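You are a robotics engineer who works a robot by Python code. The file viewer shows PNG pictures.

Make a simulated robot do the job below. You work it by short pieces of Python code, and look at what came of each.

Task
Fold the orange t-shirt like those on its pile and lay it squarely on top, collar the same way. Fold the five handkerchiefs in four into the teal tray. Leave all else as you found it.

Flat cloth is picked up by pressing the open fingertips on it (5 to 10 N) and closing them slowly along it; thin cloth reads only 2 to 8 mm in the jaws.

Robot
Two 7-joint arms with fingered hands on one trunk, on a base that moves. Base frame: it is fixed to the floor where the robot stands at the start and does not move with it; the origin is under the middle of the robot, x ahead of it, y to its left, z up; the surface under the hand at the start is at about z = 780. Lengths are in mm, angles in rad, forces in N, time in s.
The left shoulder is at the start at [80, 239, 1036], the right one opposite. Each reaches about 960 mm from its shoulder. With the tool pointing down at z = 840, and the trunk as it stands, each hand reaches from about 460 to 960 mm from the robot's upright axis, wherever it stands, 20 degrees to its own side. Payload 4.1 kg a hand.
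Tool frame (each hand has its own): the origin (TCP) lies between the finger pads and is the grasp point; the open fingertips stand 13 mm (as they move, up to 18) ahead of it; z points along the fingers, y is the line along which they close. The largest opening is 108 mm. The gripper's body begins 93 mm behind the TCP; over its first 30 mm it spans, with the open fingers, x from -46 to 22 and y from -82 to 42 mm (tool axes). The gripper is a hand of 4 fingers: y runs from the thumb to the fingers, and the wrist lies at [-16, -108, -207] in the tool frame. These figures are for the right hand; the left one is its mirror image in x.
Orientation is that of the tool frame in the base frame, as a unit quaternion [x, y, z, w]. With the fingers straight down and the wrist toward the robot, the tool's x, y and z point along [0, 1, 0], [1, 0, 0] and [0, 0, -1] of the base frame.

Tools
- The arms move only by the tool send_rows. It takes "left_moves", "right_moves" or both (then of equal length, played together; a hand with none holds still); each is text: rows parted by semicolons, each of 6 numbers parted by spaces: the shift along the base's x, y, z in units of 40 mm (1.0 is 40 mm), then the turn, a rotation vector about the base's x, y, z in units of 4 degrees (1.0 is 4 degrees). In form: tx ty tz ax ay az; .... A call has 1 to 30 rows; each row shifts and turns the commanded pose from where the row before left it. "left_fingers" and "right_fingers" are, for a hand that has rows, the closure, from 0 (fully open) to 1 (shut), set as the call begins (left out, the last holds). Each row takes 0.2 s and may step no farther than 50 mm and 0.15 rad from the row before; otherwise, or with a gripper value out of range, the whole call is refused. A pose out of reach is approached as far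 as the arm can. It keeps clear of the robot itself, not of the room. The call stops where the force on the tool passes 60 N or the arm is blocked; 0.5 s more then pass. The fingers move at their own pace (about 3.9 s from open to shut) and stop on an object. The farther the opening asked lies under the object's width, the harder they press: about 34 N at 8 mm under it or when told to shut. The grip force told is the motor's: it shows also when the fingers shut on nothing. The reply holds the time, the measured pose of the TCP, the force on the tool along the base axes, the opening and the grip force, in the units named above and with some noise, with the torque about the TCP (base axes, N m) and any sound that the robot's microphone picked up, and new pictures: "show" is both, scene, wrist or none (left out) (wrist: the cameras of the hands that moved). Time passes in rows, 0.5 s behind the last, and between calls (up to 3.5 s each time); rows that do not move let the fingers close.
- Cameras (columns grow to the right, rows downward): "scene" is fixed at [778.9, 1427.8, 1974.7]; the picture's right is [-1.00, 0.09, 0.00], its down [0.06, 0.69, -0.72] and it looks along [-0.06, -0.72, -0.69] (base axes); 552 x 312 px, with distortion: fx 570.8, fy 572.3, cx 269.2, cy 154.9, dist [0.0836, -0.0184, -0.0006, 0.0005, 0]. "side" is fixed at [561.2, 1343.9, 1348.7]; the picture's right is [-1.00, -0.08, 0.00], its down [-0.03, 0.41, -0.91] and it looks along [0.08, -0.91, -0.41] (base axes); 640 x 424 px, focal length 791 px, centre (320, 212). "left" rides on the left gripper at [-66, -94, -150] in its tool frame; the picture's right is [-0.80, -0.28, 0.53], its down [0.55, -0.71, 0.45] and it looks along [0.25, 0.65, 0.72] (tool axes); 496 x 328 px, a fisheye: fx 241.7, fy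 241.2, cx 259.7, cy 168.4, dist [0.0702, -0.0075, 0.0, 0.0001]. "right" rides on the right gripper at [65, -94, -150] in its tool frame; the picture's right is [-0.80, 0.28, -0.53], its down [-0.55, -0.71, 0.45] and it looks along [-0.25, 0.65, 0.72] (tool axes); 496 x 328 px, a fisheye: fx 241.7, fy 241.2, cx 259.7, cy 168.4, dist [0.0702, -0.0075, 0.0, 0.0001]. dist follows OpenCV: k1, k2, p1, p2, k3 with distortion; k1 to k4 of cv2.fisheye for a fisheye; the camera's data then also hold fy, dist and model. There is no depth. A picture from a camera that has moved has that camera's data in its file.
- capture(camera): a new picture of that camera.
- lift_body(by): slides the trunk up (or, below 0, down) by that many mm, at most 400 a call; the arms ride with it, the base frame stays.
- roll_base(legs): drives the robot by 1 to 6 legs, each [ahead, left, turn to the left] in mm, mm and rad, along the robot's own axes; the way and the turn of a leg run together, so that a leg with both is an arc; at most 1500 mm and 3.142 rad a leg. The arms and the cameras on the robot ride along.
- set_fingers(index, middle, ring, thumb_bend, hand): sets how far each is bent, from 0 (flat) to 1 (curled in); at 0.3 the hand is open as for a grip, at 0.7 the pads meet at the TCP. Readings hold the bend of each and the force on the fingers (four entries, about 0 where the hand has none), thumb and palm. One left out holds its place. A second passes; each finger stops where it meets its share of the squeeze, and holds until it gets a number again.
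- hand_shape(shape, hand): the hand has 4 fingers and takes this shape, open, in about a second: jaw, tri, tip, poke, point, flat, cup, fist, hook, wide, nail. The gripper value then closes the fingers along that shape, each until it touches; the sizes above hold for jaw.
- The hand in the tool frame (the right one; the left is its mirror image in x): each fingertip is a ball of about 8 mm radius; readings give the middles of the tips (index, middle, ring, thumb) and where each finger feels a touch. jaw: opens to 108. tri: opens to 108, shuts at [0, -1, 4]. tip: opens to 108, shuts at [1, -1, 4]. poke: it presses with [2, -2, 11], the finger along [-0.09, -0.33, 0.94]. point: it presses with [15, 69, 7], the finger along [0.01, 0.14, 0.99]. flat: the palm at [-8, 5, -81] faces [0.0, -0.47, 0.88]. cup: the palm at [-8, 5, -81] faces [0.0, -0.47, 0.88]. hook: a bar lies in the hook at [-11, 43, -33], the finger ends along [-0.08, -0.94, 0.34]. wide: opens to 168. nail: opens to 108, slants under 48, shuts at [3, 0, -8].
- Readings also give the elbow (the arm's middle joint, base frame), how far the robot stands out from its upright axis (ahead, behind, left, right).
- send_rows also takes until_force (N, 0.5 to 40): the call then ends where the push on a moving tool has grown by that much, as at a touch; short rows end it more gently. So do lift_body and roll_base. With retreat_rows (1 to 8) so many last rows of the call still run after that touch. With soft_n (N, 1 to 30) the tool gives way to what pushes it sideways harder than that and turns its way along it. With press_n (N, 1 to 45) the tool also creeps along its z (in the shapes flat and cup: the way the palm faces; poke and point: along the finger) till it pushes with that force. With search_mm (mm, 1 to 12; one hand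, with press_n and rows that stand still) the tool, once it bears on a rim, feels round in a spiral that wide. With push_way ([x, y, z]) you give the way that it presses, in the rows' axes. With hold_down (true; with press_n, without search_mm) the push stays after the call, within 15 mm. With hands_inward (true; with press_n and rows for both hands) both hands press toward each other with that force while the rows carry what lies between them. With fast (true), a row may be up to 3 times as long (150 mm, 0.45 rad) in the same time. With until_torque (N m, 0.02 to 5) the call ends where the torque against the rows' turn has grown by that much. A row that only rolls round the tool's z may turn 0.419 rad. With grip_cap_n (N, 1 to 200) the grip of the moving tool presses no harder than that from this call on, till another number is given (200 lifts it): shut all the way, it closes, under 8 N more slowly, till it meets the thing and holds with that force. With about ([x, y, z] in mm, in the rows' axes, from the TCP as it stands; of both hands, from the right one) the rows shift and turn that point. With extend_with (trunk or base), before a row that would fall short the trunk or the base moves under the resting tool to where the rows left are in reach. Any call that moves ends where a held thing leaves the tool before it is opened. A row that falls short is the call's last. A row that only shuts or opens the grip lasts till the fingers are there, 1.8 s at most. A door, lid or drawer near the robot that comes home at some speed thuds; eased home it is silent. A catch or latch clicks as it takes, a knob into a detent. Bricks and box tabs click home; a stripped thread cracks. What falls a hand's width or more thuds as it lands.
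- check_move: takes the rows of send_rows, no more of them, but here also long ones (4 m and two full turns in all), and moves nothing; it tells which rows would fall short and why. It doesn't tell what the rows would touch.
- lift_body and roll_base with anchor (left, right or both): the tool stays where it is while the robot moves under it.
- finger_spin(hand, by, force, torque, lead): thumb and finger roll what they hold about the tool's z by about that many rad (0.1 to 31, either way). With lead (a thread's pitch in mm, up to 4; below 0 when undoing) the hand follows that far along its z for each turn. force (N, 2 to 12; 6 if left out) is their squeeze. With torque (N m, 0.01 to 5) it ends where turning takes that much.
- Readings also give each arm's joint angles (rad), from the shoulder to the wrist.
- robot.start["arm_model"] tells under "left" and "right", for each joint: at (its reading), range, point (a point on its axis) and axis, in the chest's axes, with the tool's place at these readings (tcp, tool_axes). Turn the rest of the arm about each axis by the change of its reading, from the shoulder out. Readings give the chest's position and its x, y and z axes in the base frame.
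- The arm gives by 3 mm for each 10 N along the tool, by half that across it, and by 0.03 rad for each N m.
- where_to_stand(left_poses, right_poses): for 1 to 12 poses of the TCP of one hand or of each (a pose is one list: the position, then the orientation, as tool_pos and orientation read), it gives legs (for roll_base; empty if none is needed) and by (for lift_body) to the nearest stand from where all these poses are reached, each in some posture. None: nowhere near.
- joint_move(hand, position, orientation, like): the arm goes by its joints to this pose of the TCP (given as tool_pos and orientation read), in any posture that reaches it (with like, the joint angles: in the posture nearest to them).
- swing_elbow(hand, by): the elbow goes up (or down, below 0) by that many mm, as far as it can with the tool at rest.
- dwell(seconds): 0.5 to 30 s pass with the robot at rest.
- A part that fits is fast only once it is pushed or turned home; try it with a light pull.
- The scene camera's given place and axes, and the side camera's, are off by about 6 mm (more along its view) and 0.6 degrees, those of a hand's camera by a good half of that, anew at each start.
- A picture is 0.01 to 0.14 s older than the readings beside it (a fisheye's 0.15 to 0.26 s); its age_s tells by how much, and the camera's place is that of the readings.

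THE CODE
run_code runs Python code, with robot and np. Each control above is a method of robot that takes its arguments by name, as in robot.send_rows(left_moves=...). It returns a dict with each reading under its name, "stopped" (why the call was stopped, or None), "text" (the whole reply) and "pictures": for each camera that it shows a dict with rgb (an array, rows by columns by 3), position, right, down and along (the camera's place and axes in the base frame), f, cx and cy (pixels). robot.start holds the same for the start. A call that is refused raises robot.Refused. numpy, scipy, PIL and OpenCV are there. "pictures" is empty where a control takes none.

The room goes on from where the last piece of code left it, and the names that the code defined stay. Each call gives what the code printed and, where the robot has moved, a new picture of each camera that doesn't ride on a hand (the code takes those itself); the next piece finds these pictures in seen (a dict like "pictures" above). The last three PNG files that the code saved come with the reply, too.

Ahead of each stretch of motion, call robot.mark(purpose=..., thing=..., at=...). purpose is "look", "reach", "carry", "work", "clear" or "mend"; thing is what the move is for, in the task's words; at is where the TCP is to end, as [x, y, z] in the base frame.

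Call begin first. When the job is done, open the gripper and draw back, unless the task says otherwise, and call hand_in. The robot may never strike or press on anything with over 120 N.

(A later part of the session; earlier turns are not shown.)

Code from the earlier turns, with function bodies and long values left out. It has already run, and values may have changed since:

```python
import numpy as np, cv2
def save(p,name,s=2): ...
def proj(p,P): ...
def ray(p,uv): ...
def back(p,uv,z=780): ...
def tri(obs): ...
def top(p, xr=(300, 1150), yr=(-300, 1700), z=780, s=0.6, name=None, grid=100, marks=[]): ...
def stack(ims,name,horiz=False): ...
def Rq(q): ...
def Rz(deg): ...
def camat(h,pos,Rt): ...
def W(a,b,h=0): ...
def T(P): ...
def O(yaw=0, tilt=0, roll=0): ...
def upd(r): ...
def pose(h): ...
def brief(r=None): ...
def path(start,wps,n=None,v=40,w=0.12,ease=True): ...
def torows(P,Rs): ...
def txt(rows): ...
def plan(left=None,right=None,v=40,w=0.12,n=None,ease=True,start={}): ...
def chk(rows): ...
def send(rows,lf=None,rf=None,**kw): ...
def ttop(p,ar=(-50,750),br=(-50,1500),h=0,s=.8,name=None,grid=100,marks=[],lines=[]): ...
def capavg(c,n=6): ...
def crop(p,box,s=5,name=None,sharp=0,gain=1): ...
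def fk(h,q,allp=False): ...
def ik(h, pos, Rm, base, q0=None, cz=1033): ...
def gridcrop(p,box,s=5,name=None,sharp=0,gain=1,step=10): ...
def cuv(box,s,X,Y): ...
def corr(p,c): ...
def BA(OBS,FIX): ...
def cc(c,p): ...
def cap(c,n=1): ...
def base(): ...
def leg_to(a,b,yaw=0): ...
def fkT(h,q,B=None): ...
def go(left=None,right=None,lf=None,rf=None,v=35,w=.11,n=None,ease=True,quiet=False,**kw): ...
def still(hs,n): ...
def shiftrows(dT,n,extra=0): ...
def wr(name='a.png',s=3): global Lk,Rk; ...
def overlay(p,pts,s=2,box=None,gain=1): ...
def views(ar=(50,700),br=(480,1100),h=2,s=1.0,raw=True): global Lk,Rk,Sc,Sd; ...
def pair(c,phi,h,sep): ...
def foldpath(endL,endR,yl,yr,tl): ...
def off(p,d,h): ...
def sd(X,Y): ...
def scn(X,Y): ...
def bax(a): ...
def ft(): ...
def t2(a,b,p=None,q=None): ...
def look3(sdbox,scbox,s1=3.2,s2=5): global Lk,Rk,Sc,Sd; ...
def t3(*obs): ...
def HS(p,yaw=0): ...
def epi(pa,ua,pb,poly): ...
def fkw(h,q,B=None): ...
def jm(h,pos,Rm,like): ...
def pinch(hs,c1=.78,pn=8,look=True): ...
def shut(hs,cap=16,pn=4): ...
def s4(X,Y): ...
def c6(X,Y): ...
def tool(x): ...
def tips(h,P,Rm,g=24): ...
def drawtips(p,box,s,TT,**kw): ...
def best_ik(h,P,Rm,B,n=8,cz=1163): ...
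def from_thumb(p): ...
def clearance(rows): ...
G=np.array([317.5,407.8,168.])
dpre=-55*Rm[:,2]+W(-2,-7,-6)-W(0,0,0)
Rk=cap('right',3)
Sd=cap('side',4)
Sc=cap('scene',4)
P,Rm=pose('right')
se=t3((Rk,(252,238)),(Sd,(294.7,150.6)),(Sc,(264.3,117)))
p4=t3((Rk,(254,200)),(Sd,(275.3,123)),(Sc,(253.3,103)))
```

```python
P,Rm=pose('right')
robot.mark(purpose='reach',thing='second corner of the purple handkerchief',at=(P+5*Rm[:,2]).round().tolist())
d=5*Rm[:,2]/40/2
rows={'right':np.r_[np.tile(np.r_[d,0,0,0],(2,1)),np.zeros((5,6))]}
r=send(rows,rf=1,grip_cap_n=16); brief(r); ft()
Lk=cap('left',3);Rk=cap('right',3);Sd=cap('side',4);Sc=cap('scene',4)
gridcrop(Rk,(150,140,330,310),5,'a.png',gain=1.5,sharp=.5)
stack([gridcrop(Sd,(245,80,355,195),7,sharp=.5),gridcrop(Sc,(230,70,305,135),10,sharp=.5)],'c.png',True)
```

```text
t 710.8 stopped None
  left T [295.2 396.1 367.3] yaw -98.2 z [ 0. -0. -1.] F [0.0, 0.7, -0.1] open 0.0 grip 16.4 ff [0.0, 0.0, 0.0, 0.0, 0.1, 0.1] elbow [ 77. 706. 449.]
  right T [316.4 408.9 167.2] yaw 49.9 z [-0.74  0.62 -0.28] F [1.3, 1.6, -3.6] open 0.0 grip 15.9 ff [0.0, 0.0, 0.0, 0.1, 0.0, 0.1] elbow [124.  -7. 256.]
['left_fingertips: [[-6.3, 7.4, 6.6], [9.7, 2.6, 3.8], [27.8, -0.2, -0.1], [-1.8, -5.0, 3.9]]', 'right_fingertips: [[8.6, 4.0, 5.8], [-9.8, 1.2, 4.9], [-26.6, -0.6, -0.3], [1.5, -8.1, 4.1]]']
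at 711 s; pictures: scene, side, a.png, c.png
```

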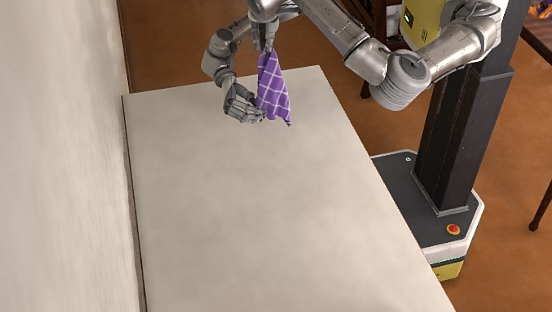

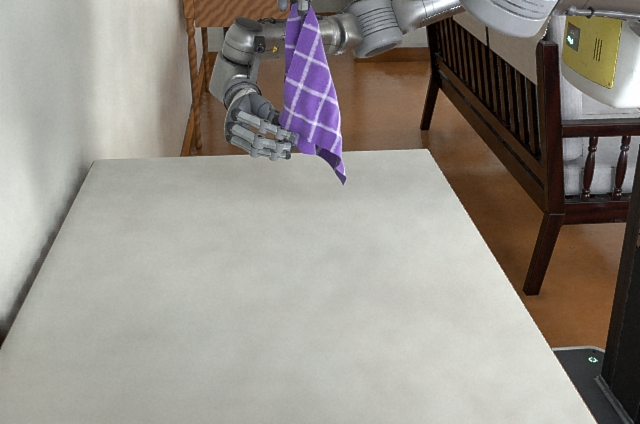

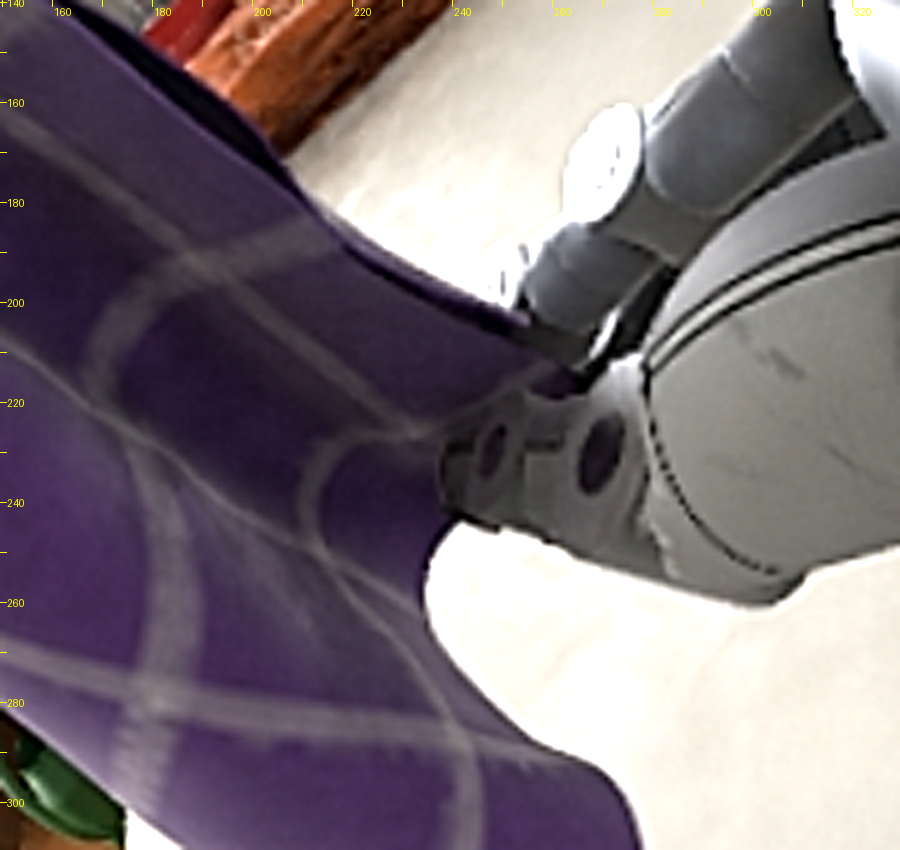

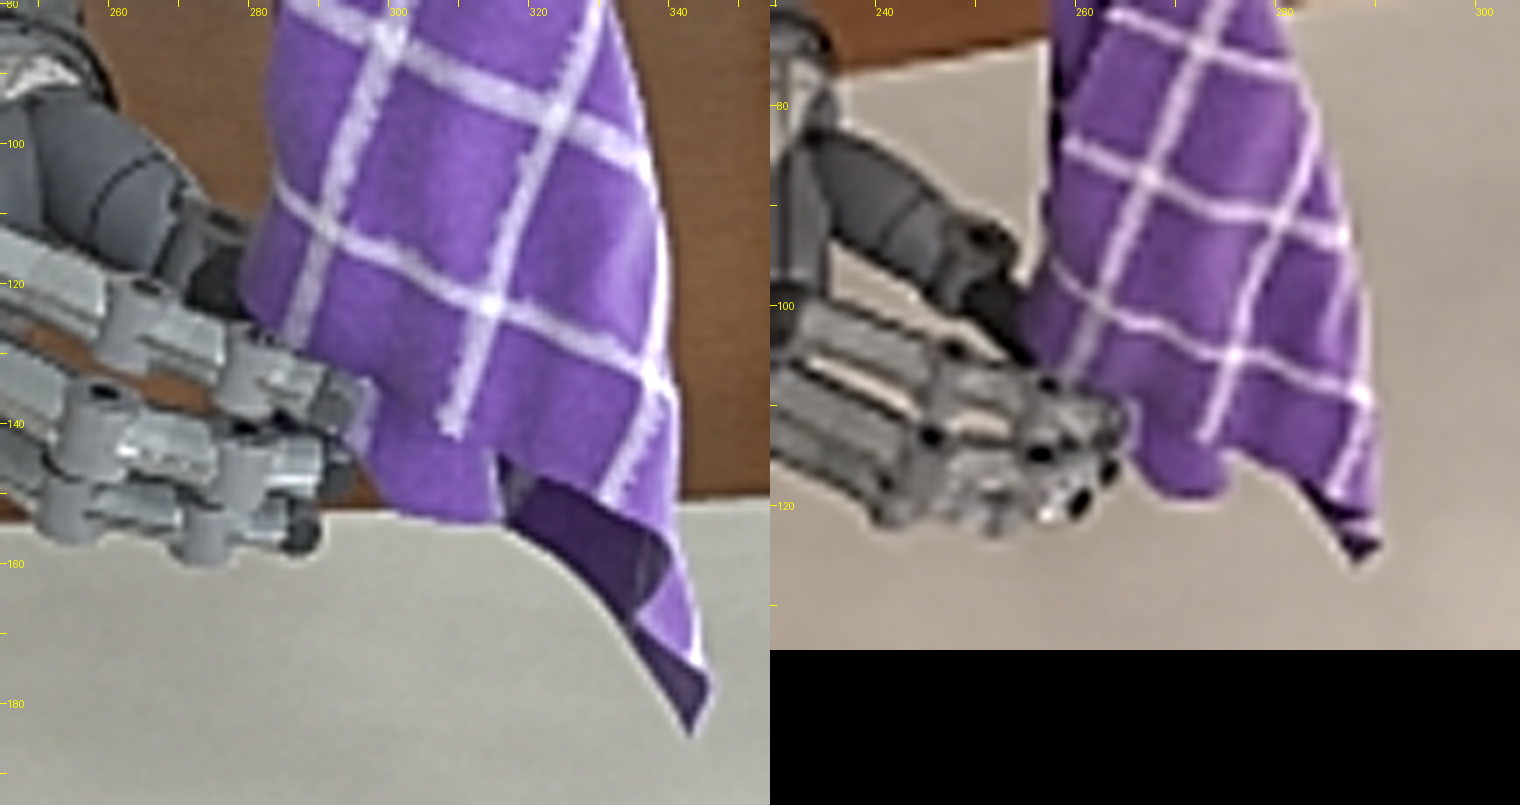

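```python
PL,RL=pose('left'); PR,RR=pose('right'); tl,tr=T(PL),T(PR)
B=base()
def arcpair(mid0,mid1,d0,d1,L0,L1,k):
    out=[]
    d0=d0/np.linalg.norm(d0); d1=d1/np.linalg.norm(d1); om=np.arccos(d0@d1)
    for s in np.linspace(0,1,k+1)[1:]:
        d=(np.sin((1-s)*om)*d0+np.sin(s*om)*d1)/np.sin(om); L=L0+(L1-L0)*min(1,2*s); m=mid0+(mid1-mid0)*s
        out.append((s,m+d*L/2,m-d*L/2))
    return out
el,er=np.array([240.,482,275]),np.array([250.,298,275])
A=arcpair((tl+tr)/2,(el+er)/2,tl-tr,el-er,np.linalg.norm(tl-tr),np.linalg.norm(el-er),5)
Lp=[(W(*l),O(-98+13*s,6*s,0)) for s,l,r_ in A]
Rp=[(W(*r_),O(50-45*s,0,74*(1-s))) for s,l,r_ in A]
rows=plan(Lp,Rp,v=22); print(len(rows['left']),chk(rows).split('\n')[0]); clearance(rows)
for s,l,r_ in A: print(l.round(),r_.round())
for (a,h) in [(205,245),(195,218),(248,156),(345,66),(470,23),(510,40)]:
    out=[]
    for yaw,tl_,ro in ((-85,6,0),(-75,6,0),(-75,0,0),(-65,0,0)):
        b=best_ik('left',W(a-10,482,h),O(yaw,tl_,ro),B,n=3); out.append(None if b is None else round(float(b[0]),2))
    b=best_ik('right',W(a,298,h),O(5,0,0),B,n=3); out.append(None if b is None else round(float(b[0]),2))
    print(a,h,out)
```

```text
15 every row is in reach
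tcp max 200.0 cam-cam 231.0 cam-body 192.0 body-body 231.0
[282. 425. 362.] [305. 375. 175.]
[270. 449. 348.] [293. 346. 193.]
[259. 468. 327.] [279. 322. 216.]
[249. 479. 303.] [265. 306. 244.]
[240. 482. 275.] [250. 298. 275.]
205 245 [0.41, 0.32, 0.32, 0.25, 0.27]
195 218 [0.36, 0.28, 0.27, 0.2, 0.24]
248 156 [0.55, 0.46, 0.45, 0.38, 0.36]
345 66 [0.91, 0.9, 0.89, 0.8, 0.64]
470 23 [None, 0.65, 0.67, 0.9, 0.69]
510 40 [None, None, None, None, 0.61]
at 715 s; pictures: scene, side
```

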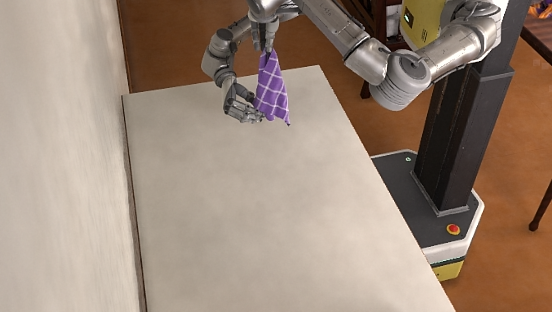

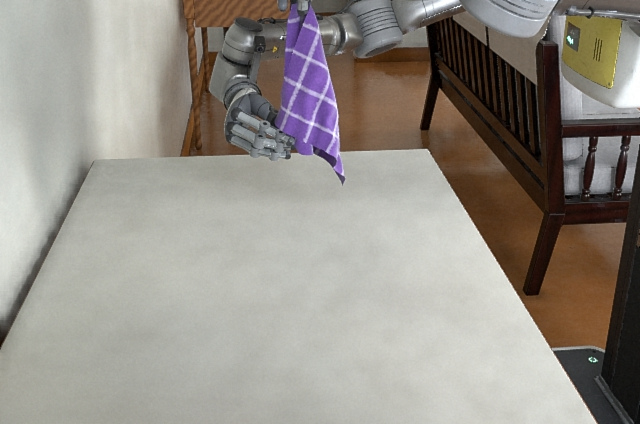

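```python
robot.mark(purpose='work',thing='purple handkerchief: spread it between both hands',at=W(*er).round().tolist())
r=send(rows); brief(r)
if r['stopped'] or 'short' in r['text']: print(r['text'][:400])
look3((240,20,420,260),(225,30,345,160),3.5,6)
```

```text
t 718.8 stopped None
  left T [239.5 482.5 275.3] yaw -85.3 z [ 0.   -0.1  -0.99] F [-0.1, 1.2, -0.8] open 0.0 grip 16.3 ff [0.1, 0.1, 0.0, 0.0, 0.0, 0.0] elbow [-28. 814. 407.]
  right T [249.9 298.  275.3] yaw 4.9 z [-0. -0. -1.] F [1.1, 1.3, -1.9] open 0.0 grip 15.4 ff [0.0, 0.0, 0.0, 0.0, 0.0, 0.1] elbow [104. -61. 566.]
at 719 s; pictures: scene, side, a.png, c.png
```

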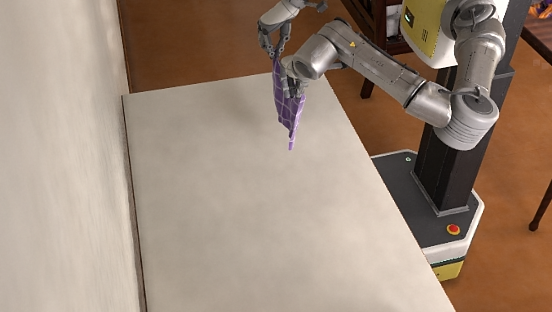

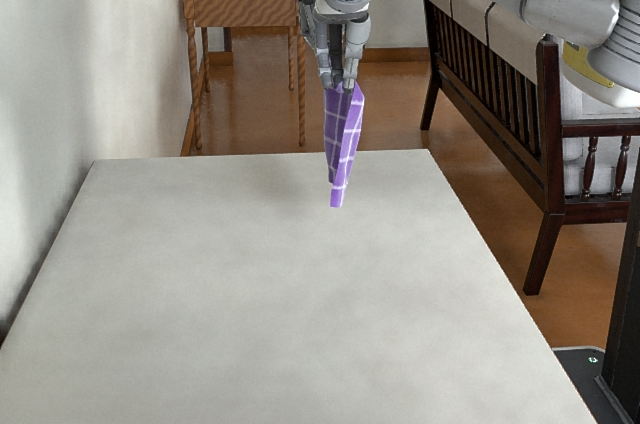

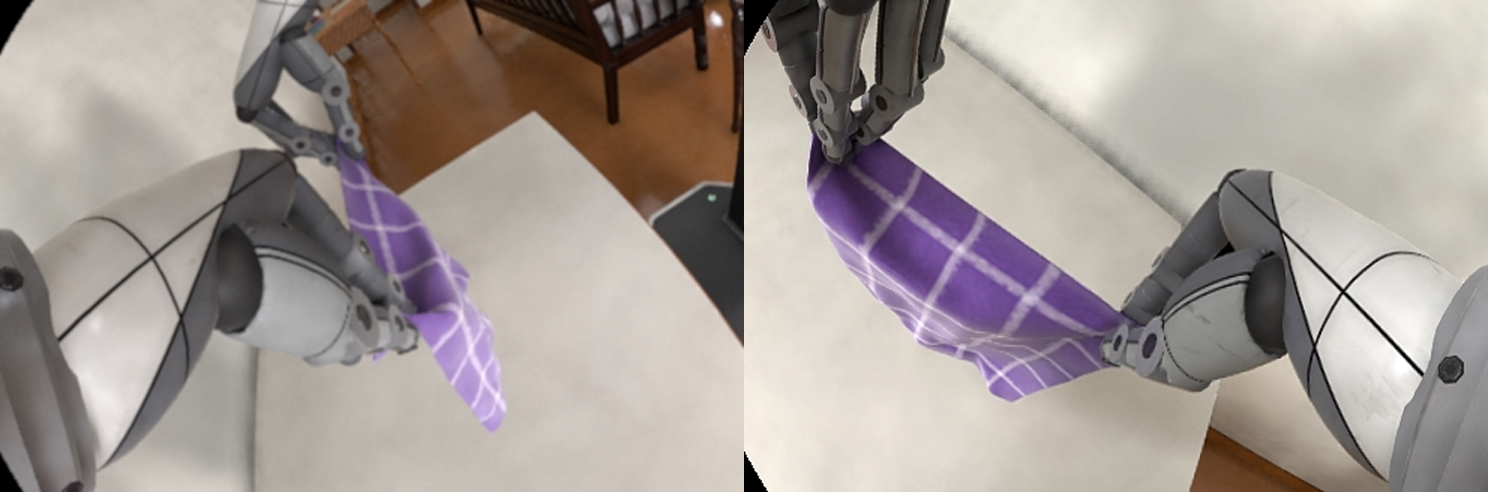

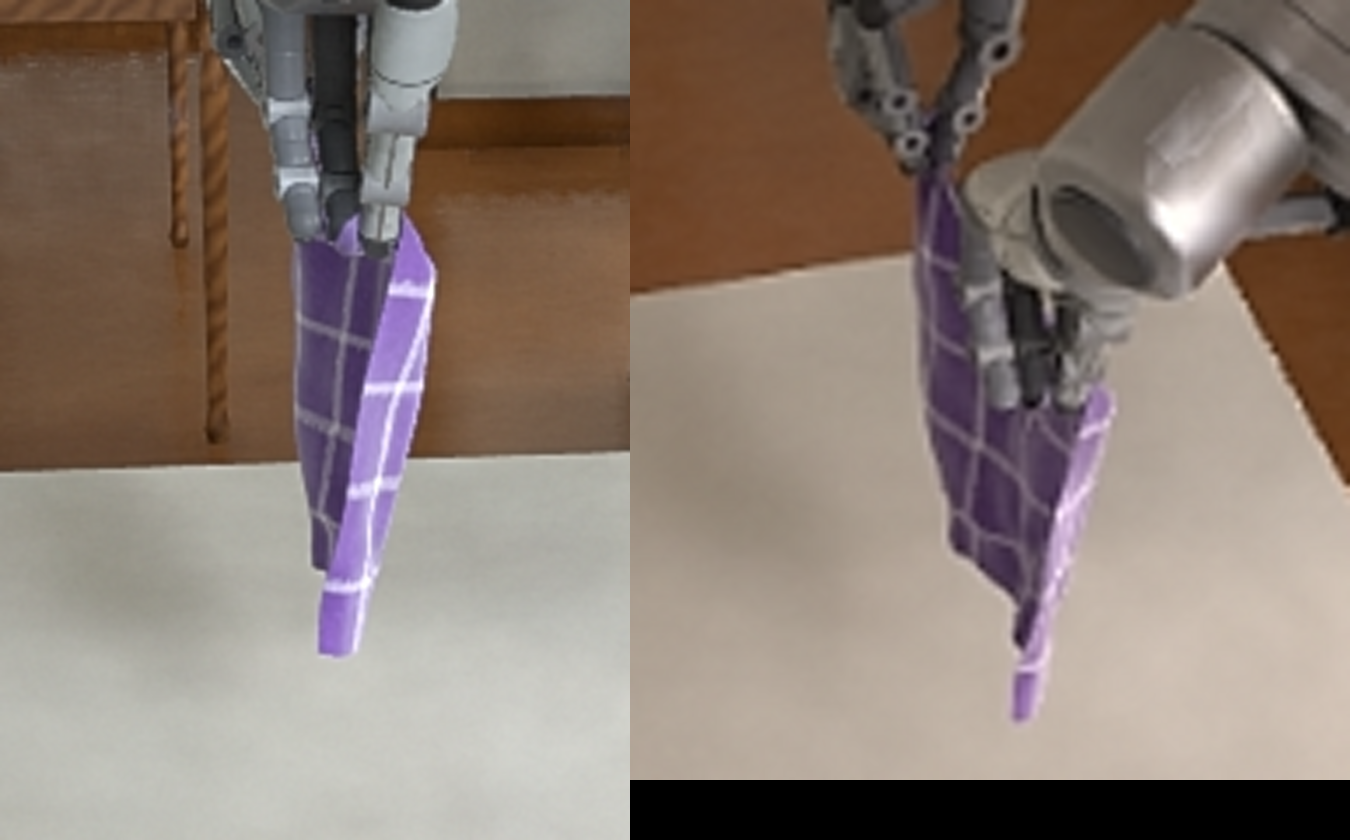

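```python
gridcrop(Rk,(30,80,280,290),5,'a.png',gain=1.4,sharp=.5)
gridcrop(Lk,(200,80,360,300),4.5,'b.png',sharp=.5)
stack([gridcrop(Sd,(310,70,380,220),6,sharp=.5),gridcrop(Sc,(260,45,320,160),8,sharp=.5)],'c.png',True)
```

```text
at 719 s; pictures: a.png, b.png, c.png
```

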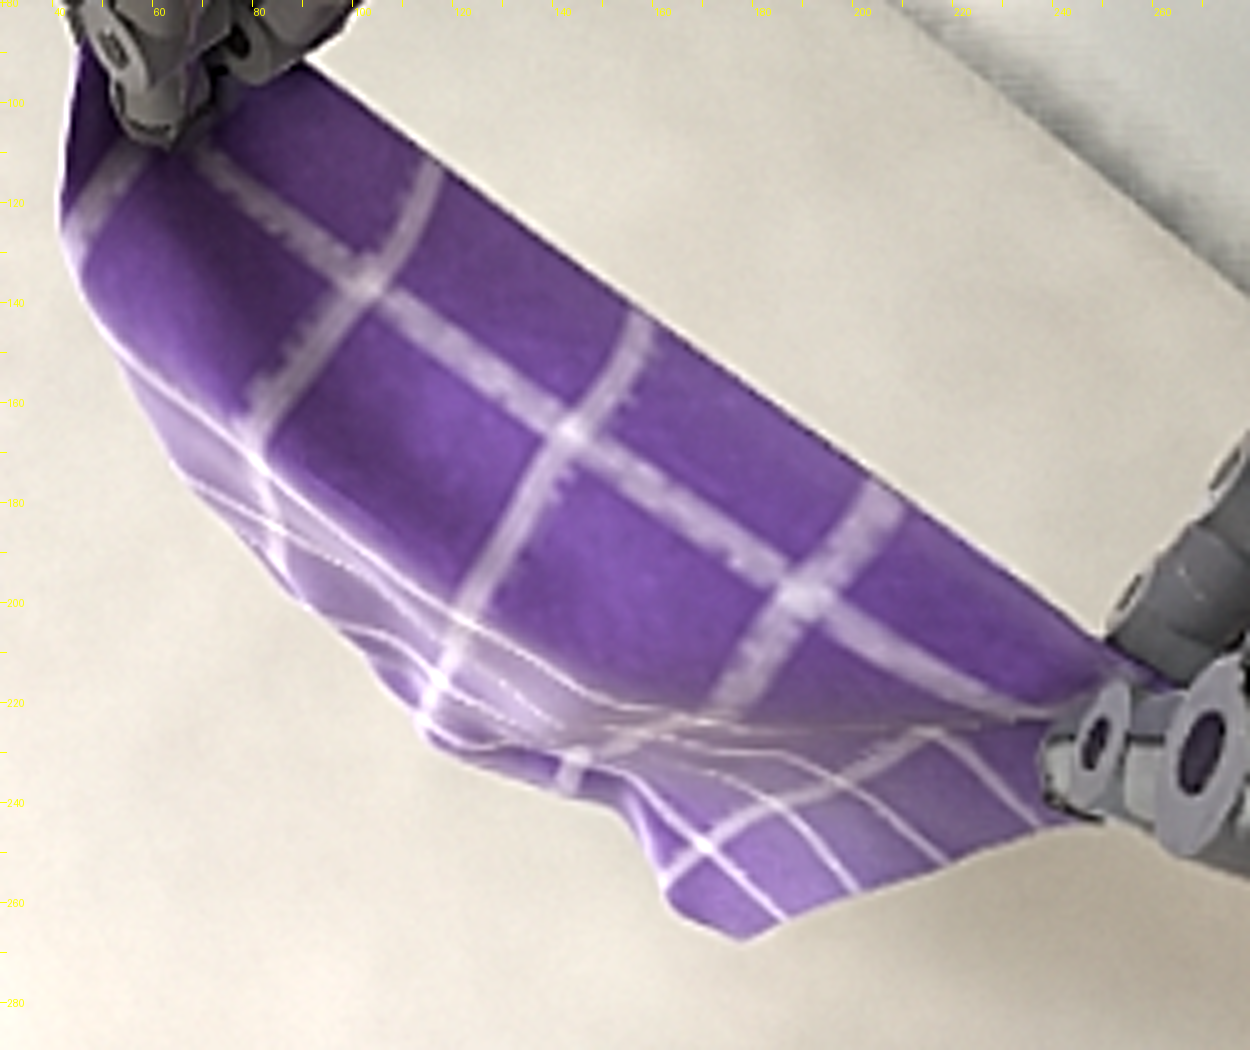

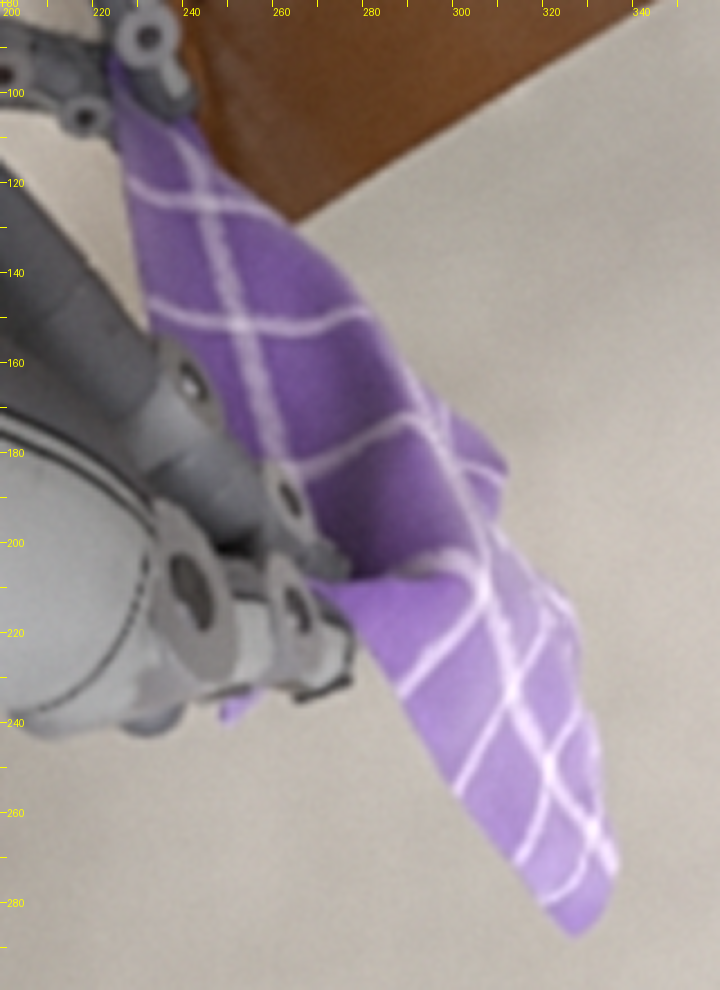

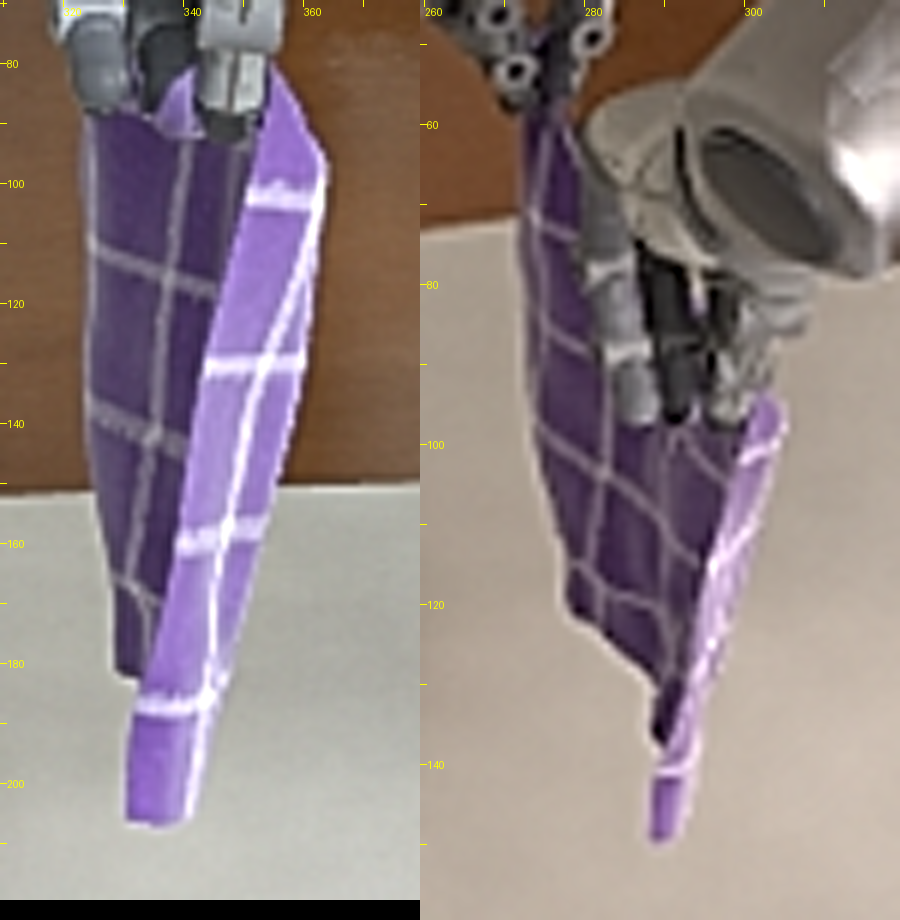

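```python
print('P4',t3((Lk,(326,287)),(Sd,(331,206.5)),(Sc,(288.8,149.3))))
print('P3',t3((Rk,(177,267)),(Sd,(329,181)),(Sc,(278.3,120.7))))
print('P4 stripe',t3((Lk,(336,273)),(Sd,(340.5,206))))
pth=[(212,247),(203,220),(217,193),(252,156),(298,110),(347,66),(402,36),(468,23)]
ly=[-85,-85,-85,-84,-82,-79,-76,-73]; tl_=[0,0,0,-2,-4,-6,-8,-8]
Lp=[(W(a-9,482,h),O(y,4,0)) for (a,h),y in zip(pth,ly)]
Rp=[(W(a,298,h),O(5,t,0)) for (a,h),t in zip(pth,tl_)]
rows=plan(Lp,Rp,v=22); print(len(rows['left']),chk(rows).split('\n')[0]); clearance(rows)
```

```text
P4 ([259.8, 500.8, 95.8], [0.7, 1.3, 1.7])
P3 ([240.2, 300.5, 45.2], [4.9, 8.0, 11.6])
P4 stripe ([243.7, 486.5, 88.1], [0.4, 0.4])
22 every row is in reach
tcp max 185.0 cam-cam 208.0 cam-body 179.0 body-body 226.0
at 719 s; pictures: scene, side
```

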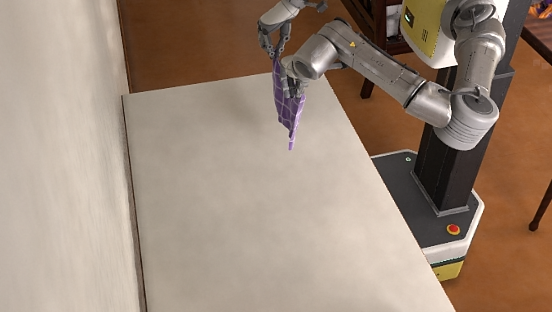

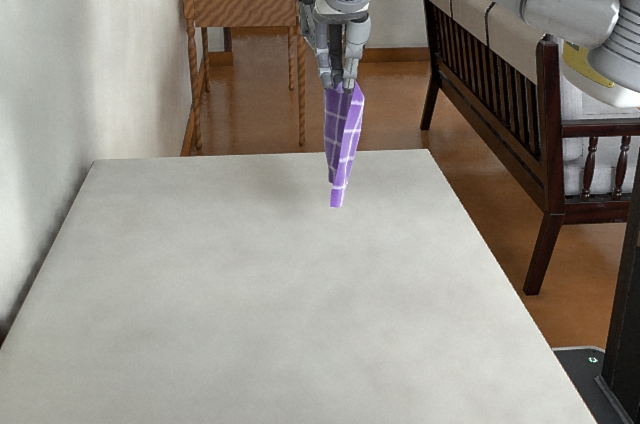

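```python
robot.mark(purpose='work',thing='purple handkerchief: lay it out flat',at=W(468,298,23).round().tolist())
r=send(rows); brief(r)
if r['stopped'] or 'short' in r['text']: print(r['text'][:400])
views(ar=(150,560),br=(220,580),h=2,s=1.4)
```

```text
t 724.8 stopped None
  left T [458.8 481.6  23.1] yaw -72.9 z [ 0.02 -0.06 -1.  ] F [0.3, -0.3, -1.4] open 0.0 grip 15.7 ff [0.0, 0.1, 0.0, 0.1, 0.1, 0.1] elbow [ 97. 645. 286.]
  right T [467.8 298.4  23. ] yaw 5.0 z [-0.14 -0.01 -0.99] F [0.4, 1.5, -0.2] open 0.0 grip 16.0 ff [0.0, 0.0, 0.0, 0.0, 0.0, 0.1] elbow [148.  53. 363.]
at 725 s; pictures: scene, side, a.png, b.png
```

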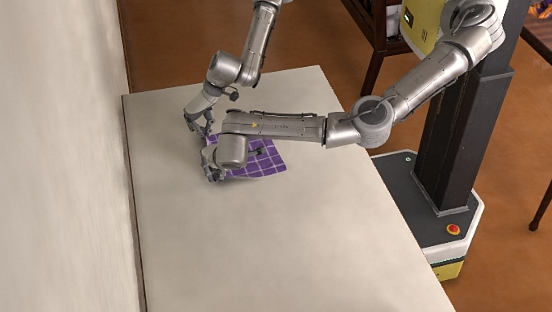

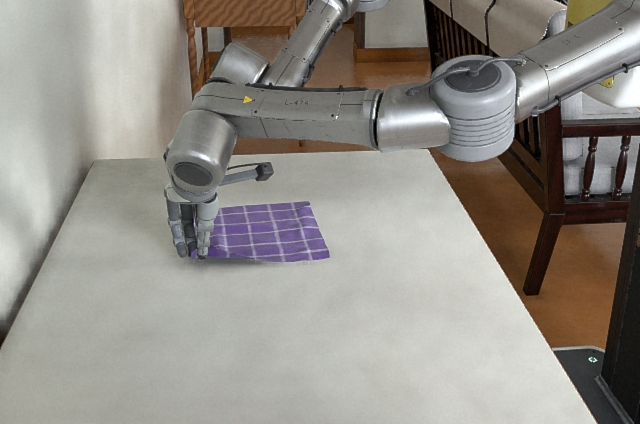

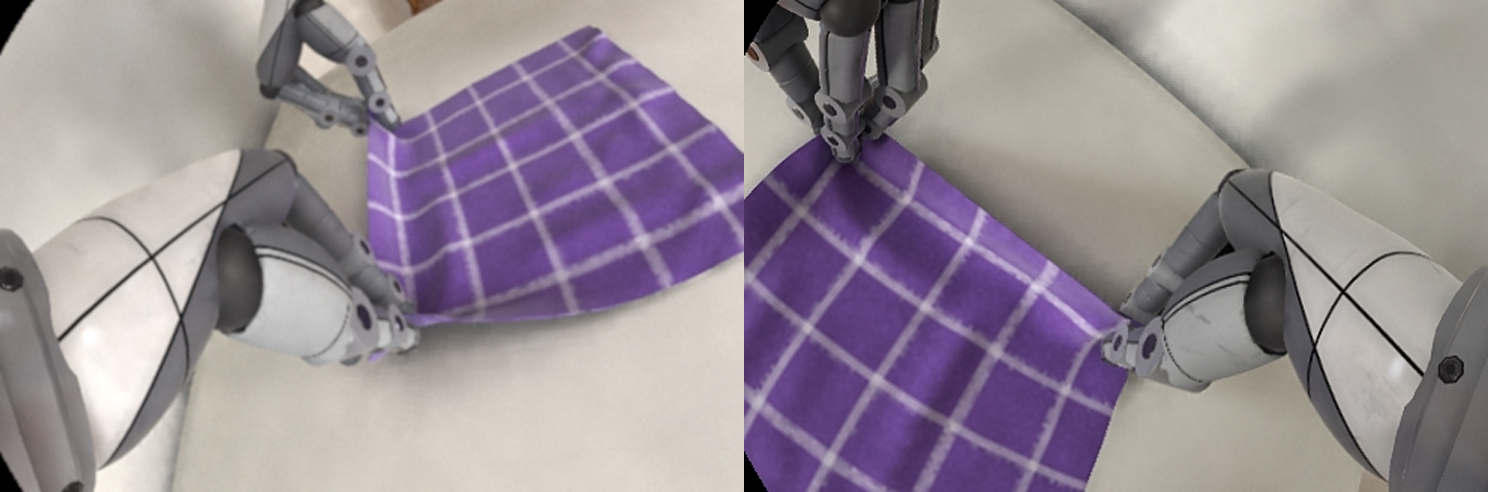

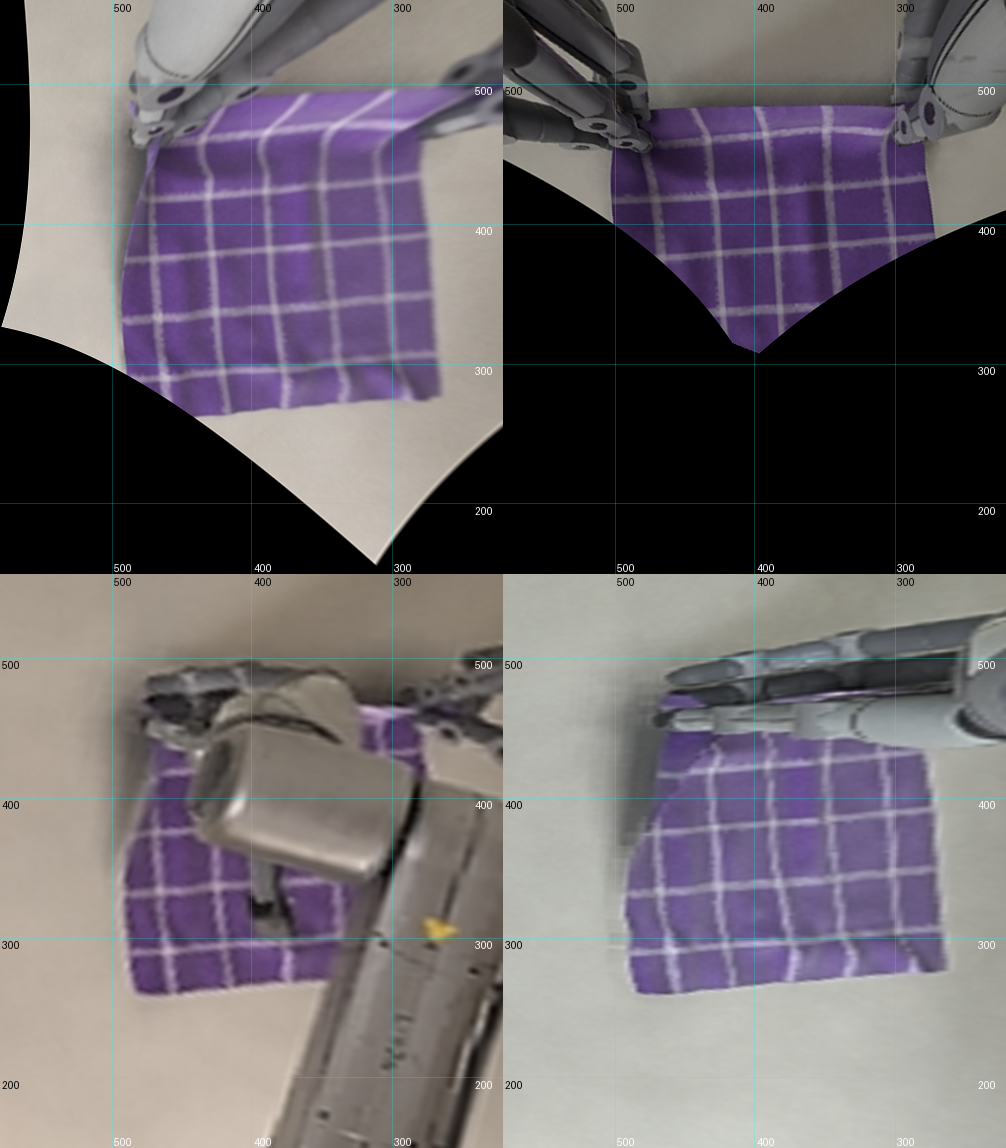

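```python
Lp=[(W(464,494,23),O(-72,3,0)),(W(469,512,25),O(-69,2,0)),(W(466,520,48),O(-64,0,0))]
Rp=[(W(483,298,23),O(5,-7,0)),(W(504,298,25),O(5,-5,0)),(W(511,298,48),O(5,-3,0))]
rows=plan(Lp,Rp,n=9); print(chk(rows).split('\n')[0])
robot.mark(purpose='clear',thing='purple handkerchief',at=W(511,298,48).round().tolist())
if chk(rows).startswith('every'):
    r=send(rows,lf=.6,rf=.6); brief(r)
    views(ar=(200,560),br=(220,580),h=2,s=1.4)
```

```text
every row is in reach
t 727.1 stopped None
  left T [465.8 520.8  48.6] yaw -63.9 z [ 0.01 -0.   -1.  ] F [0.5, 1.0, -2.4] open 45.0 grip 0.0 ff [0.1, 0.0, 0.1, 0.0, 0.0, 0.2] elbow [ 89. 674. 306.]
  right T [511.5 298.2  47.9] yaw 5.0 z [-0.05 -0.   -1.  ] F [1.1, -0.3, -0.4] open 42.2 grip 0.0 ff [0.0, 0.0, 0.0, 0.1, 0.0, 0.0] elbow [146.  75. 364.]
at 727 s; pictures: scene, side, a.png, b.png
```

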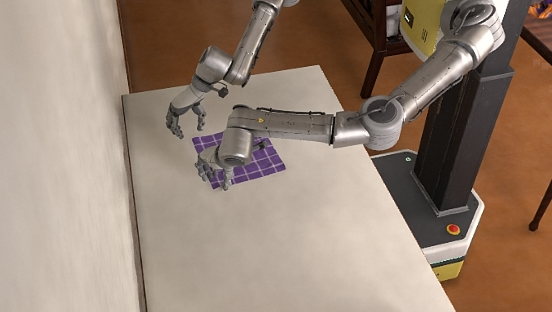

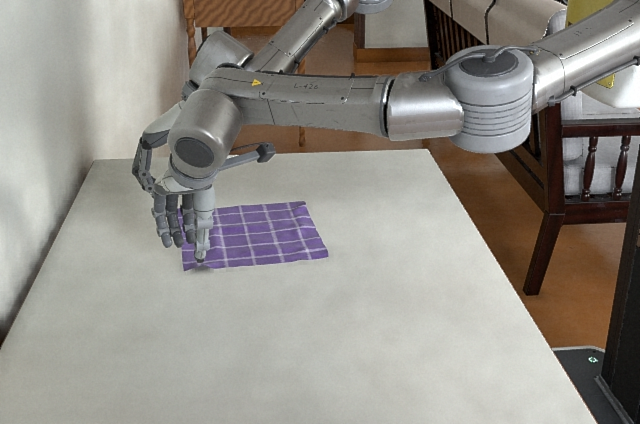

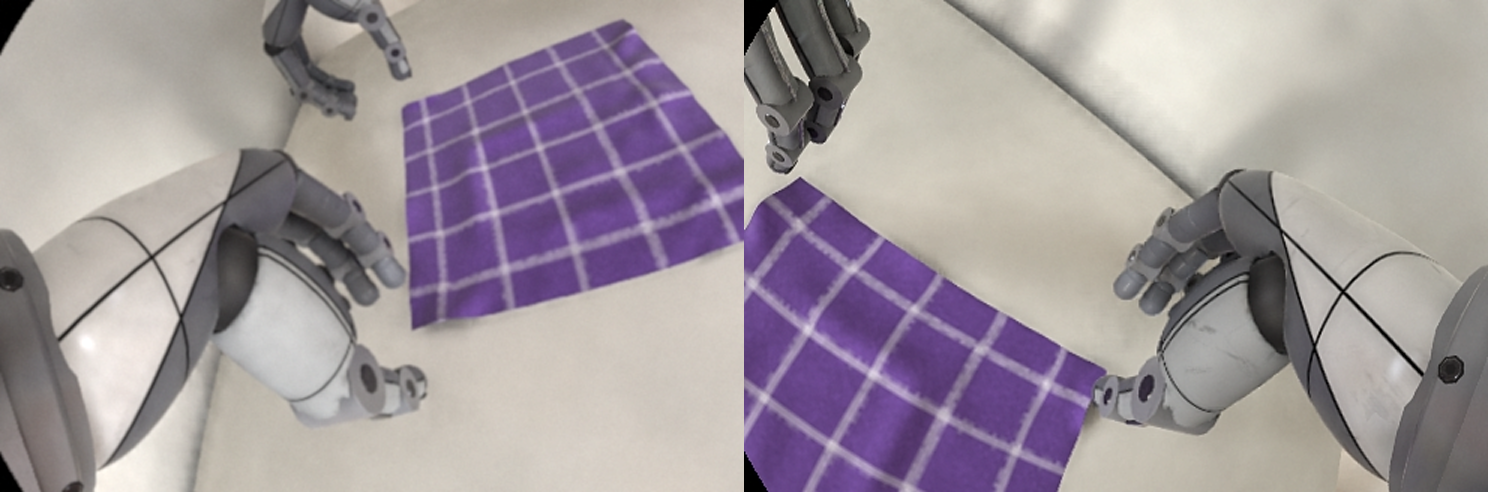

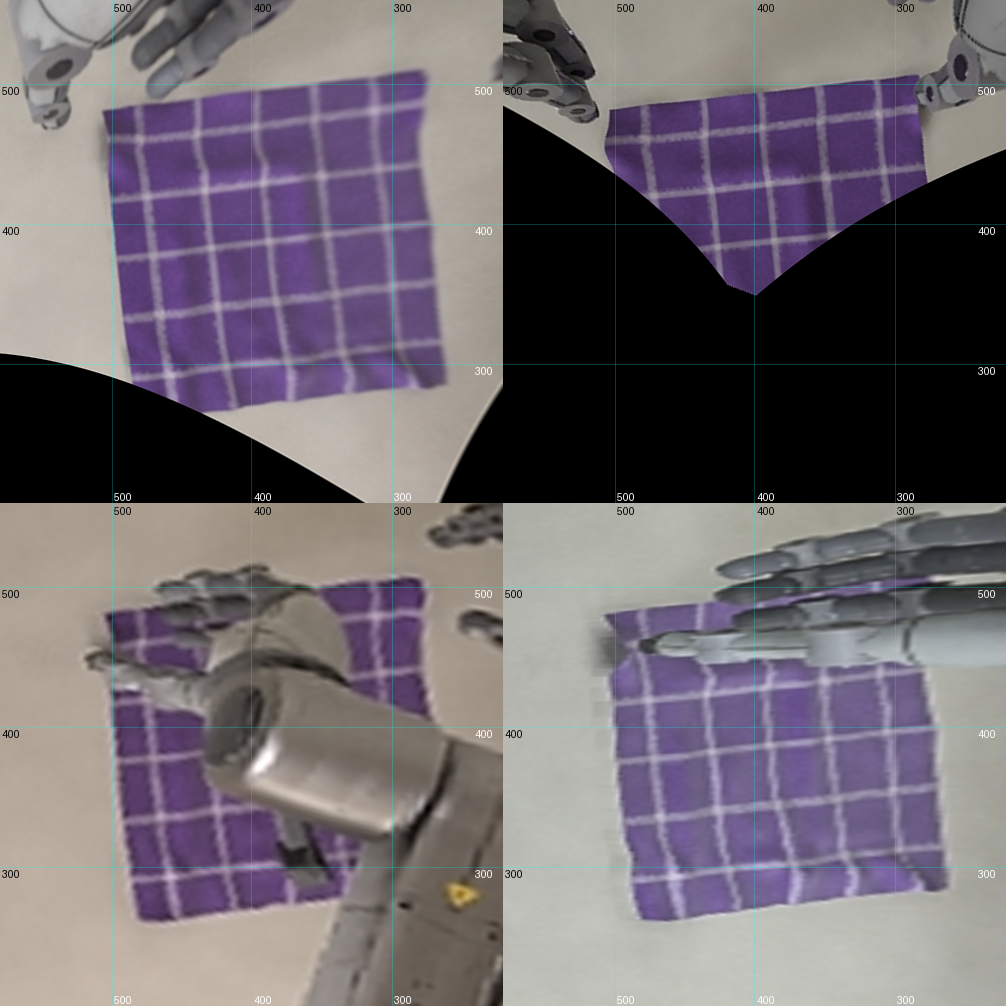

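```python
cy=6.3
pl=(374.8,464.); pr=(392.7,302.)
Lp=[(W(415,492,62),O(-30,0,0)),(W(pl[0],pl[1],44),O(cy-5,-.3,0)),(W(pl[0],pl[1],14),O(cy-5,-.3,0))]
Rp=[(W(440,300,62),O(8,-1,0)),(W(pr[0],pr[1],44),O(cy+5,-.3,0)),(W(pr[0],pr[1],14),O(cy+5,-.3,0))]
rows=plan(Lp,Rp,v=22); c=chk(rows); print(len(rows['left']),c.split('\n')[0]); clearance(rows)
```

```text
13 every row is in reach
tcp max 224.0 cam-cam 50.0 cam-body 141.0 body-body 190.0
at 727 s; pictures: scene, side
```

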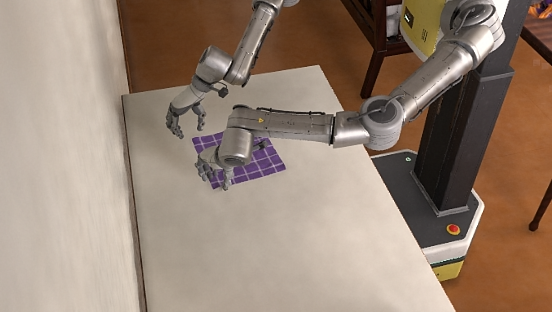

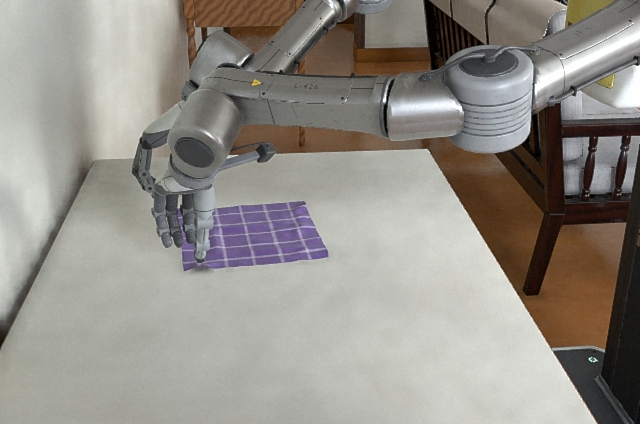

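```python
pl=(374.7,465.5); pr=(392.8,300.5)
Lp=[(W(415,492,62),O(-30,0,0)),(W(pl[0],pl[1],44),O(cy-5,-.3,0)),(W(pl[0],pl[1],14),O(cy-5,-.3,0))]
Rp=[(W(440,300,62),O(8,-1,0)),(W(pr[0],pr[1],44),O(cy+5,-.3,0)),(W(pr[0],pr[1],14),O(cy+5,-.3,0))]
robot.mark(purpose='reach',thing='purple handkerchief, midline',at=W(pr[0],pr[1],11).round().tolist())
r=go(Lp,Rp,v=22)
hs=('left','right')
r=send(still(hs,3),press_n=8); brief(r)
r=send(still(hs,8),lf=1,rf=1,press_n=7,grip_cap_n=6); brief(r); ft()
wr()
```

```text
14 rows
t 731.2 stopped None
  left T [375.3 464.   13.7] yaw 1.3 z [-0. -0. -1.] F [-0.2, 0.5, 0.6] open 45.0 grip 0.0 ff [0.1, 0.0, 0.0, 0.1, 0.1, 0.1] elbow [ 28. 724. 241.]
  right T [392.9 299.7  14.1] yaw 11.3 z [-0.01 -0.   -1.  ] F [1.7, 0.0, -1.0] open 42.2 grip 0.1 ff [0.1, 0.1, 0.0, 0.1, 0.1, 0.0] elbow [148. -14. 372.]
t 732.3 stopped None
  left T [375.6 464.1  11.6] yaw 1.4 z [ 0.01 -0.   -1.  ] F [0.4, 1.5, 8.3] open 43.0 grip 0.1 ff [0.0, 0.0, 0.0, 0.0, 0.1, 0.0] elbow [ 27. 724. 238.]
  right T [392.8 300.2  10. ] yaw 11.4 z [-0. -0. -1.] F [2.1, 0.0, 11.7] open 43.0 grip 0.0 ff [0.3, 0.0, 0.0, 0.0, 2.4, 0.0] elbow [148. -12. 367.]
t 736.8 stopped None
  left T [375.  463.9  11.7] yaw 1.3 z [-0.01 -0.01 -1.  ] F [-1.7, 1.7, 7.3] open 0.0 grip 5.9 ff [0.1, 0.1, 0.0, 0.1, 14.1, 0.0] elbow [ 29. 722. 239.]
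  right T [392.1 300.5  11.3] yaw 11.4 z [-0.01 -0.   -1.  ] F [-0.1, 1.6, 7.8] open 0.0 grip 5.6 ff [0.0, 0.1, 0.0, 0.0, 2.7, 0.0] elbow [148. -13. 367.]
['left_fingertips: [[-9.1, 1.4, 4.0], [9.7, -0.1, 4.2], [27.6, -0.1, 0.7], [-0.7, -5.9, 3.5]]', 'left_touch: [-, -, -, [-3.3, -5.0, 8.1]]', 'right_fingertips: [[8.3, 0.1, 4.3], [-10.2, 1.5, 5.1], [-26.6, 0.0, 0.6], [-0.3, -11.9, 5.6]]', 'right_touch: [-, -, -, [4.7, -17.5, 13.8]]']
at 737 s; pictures: scene, side, a.png
```

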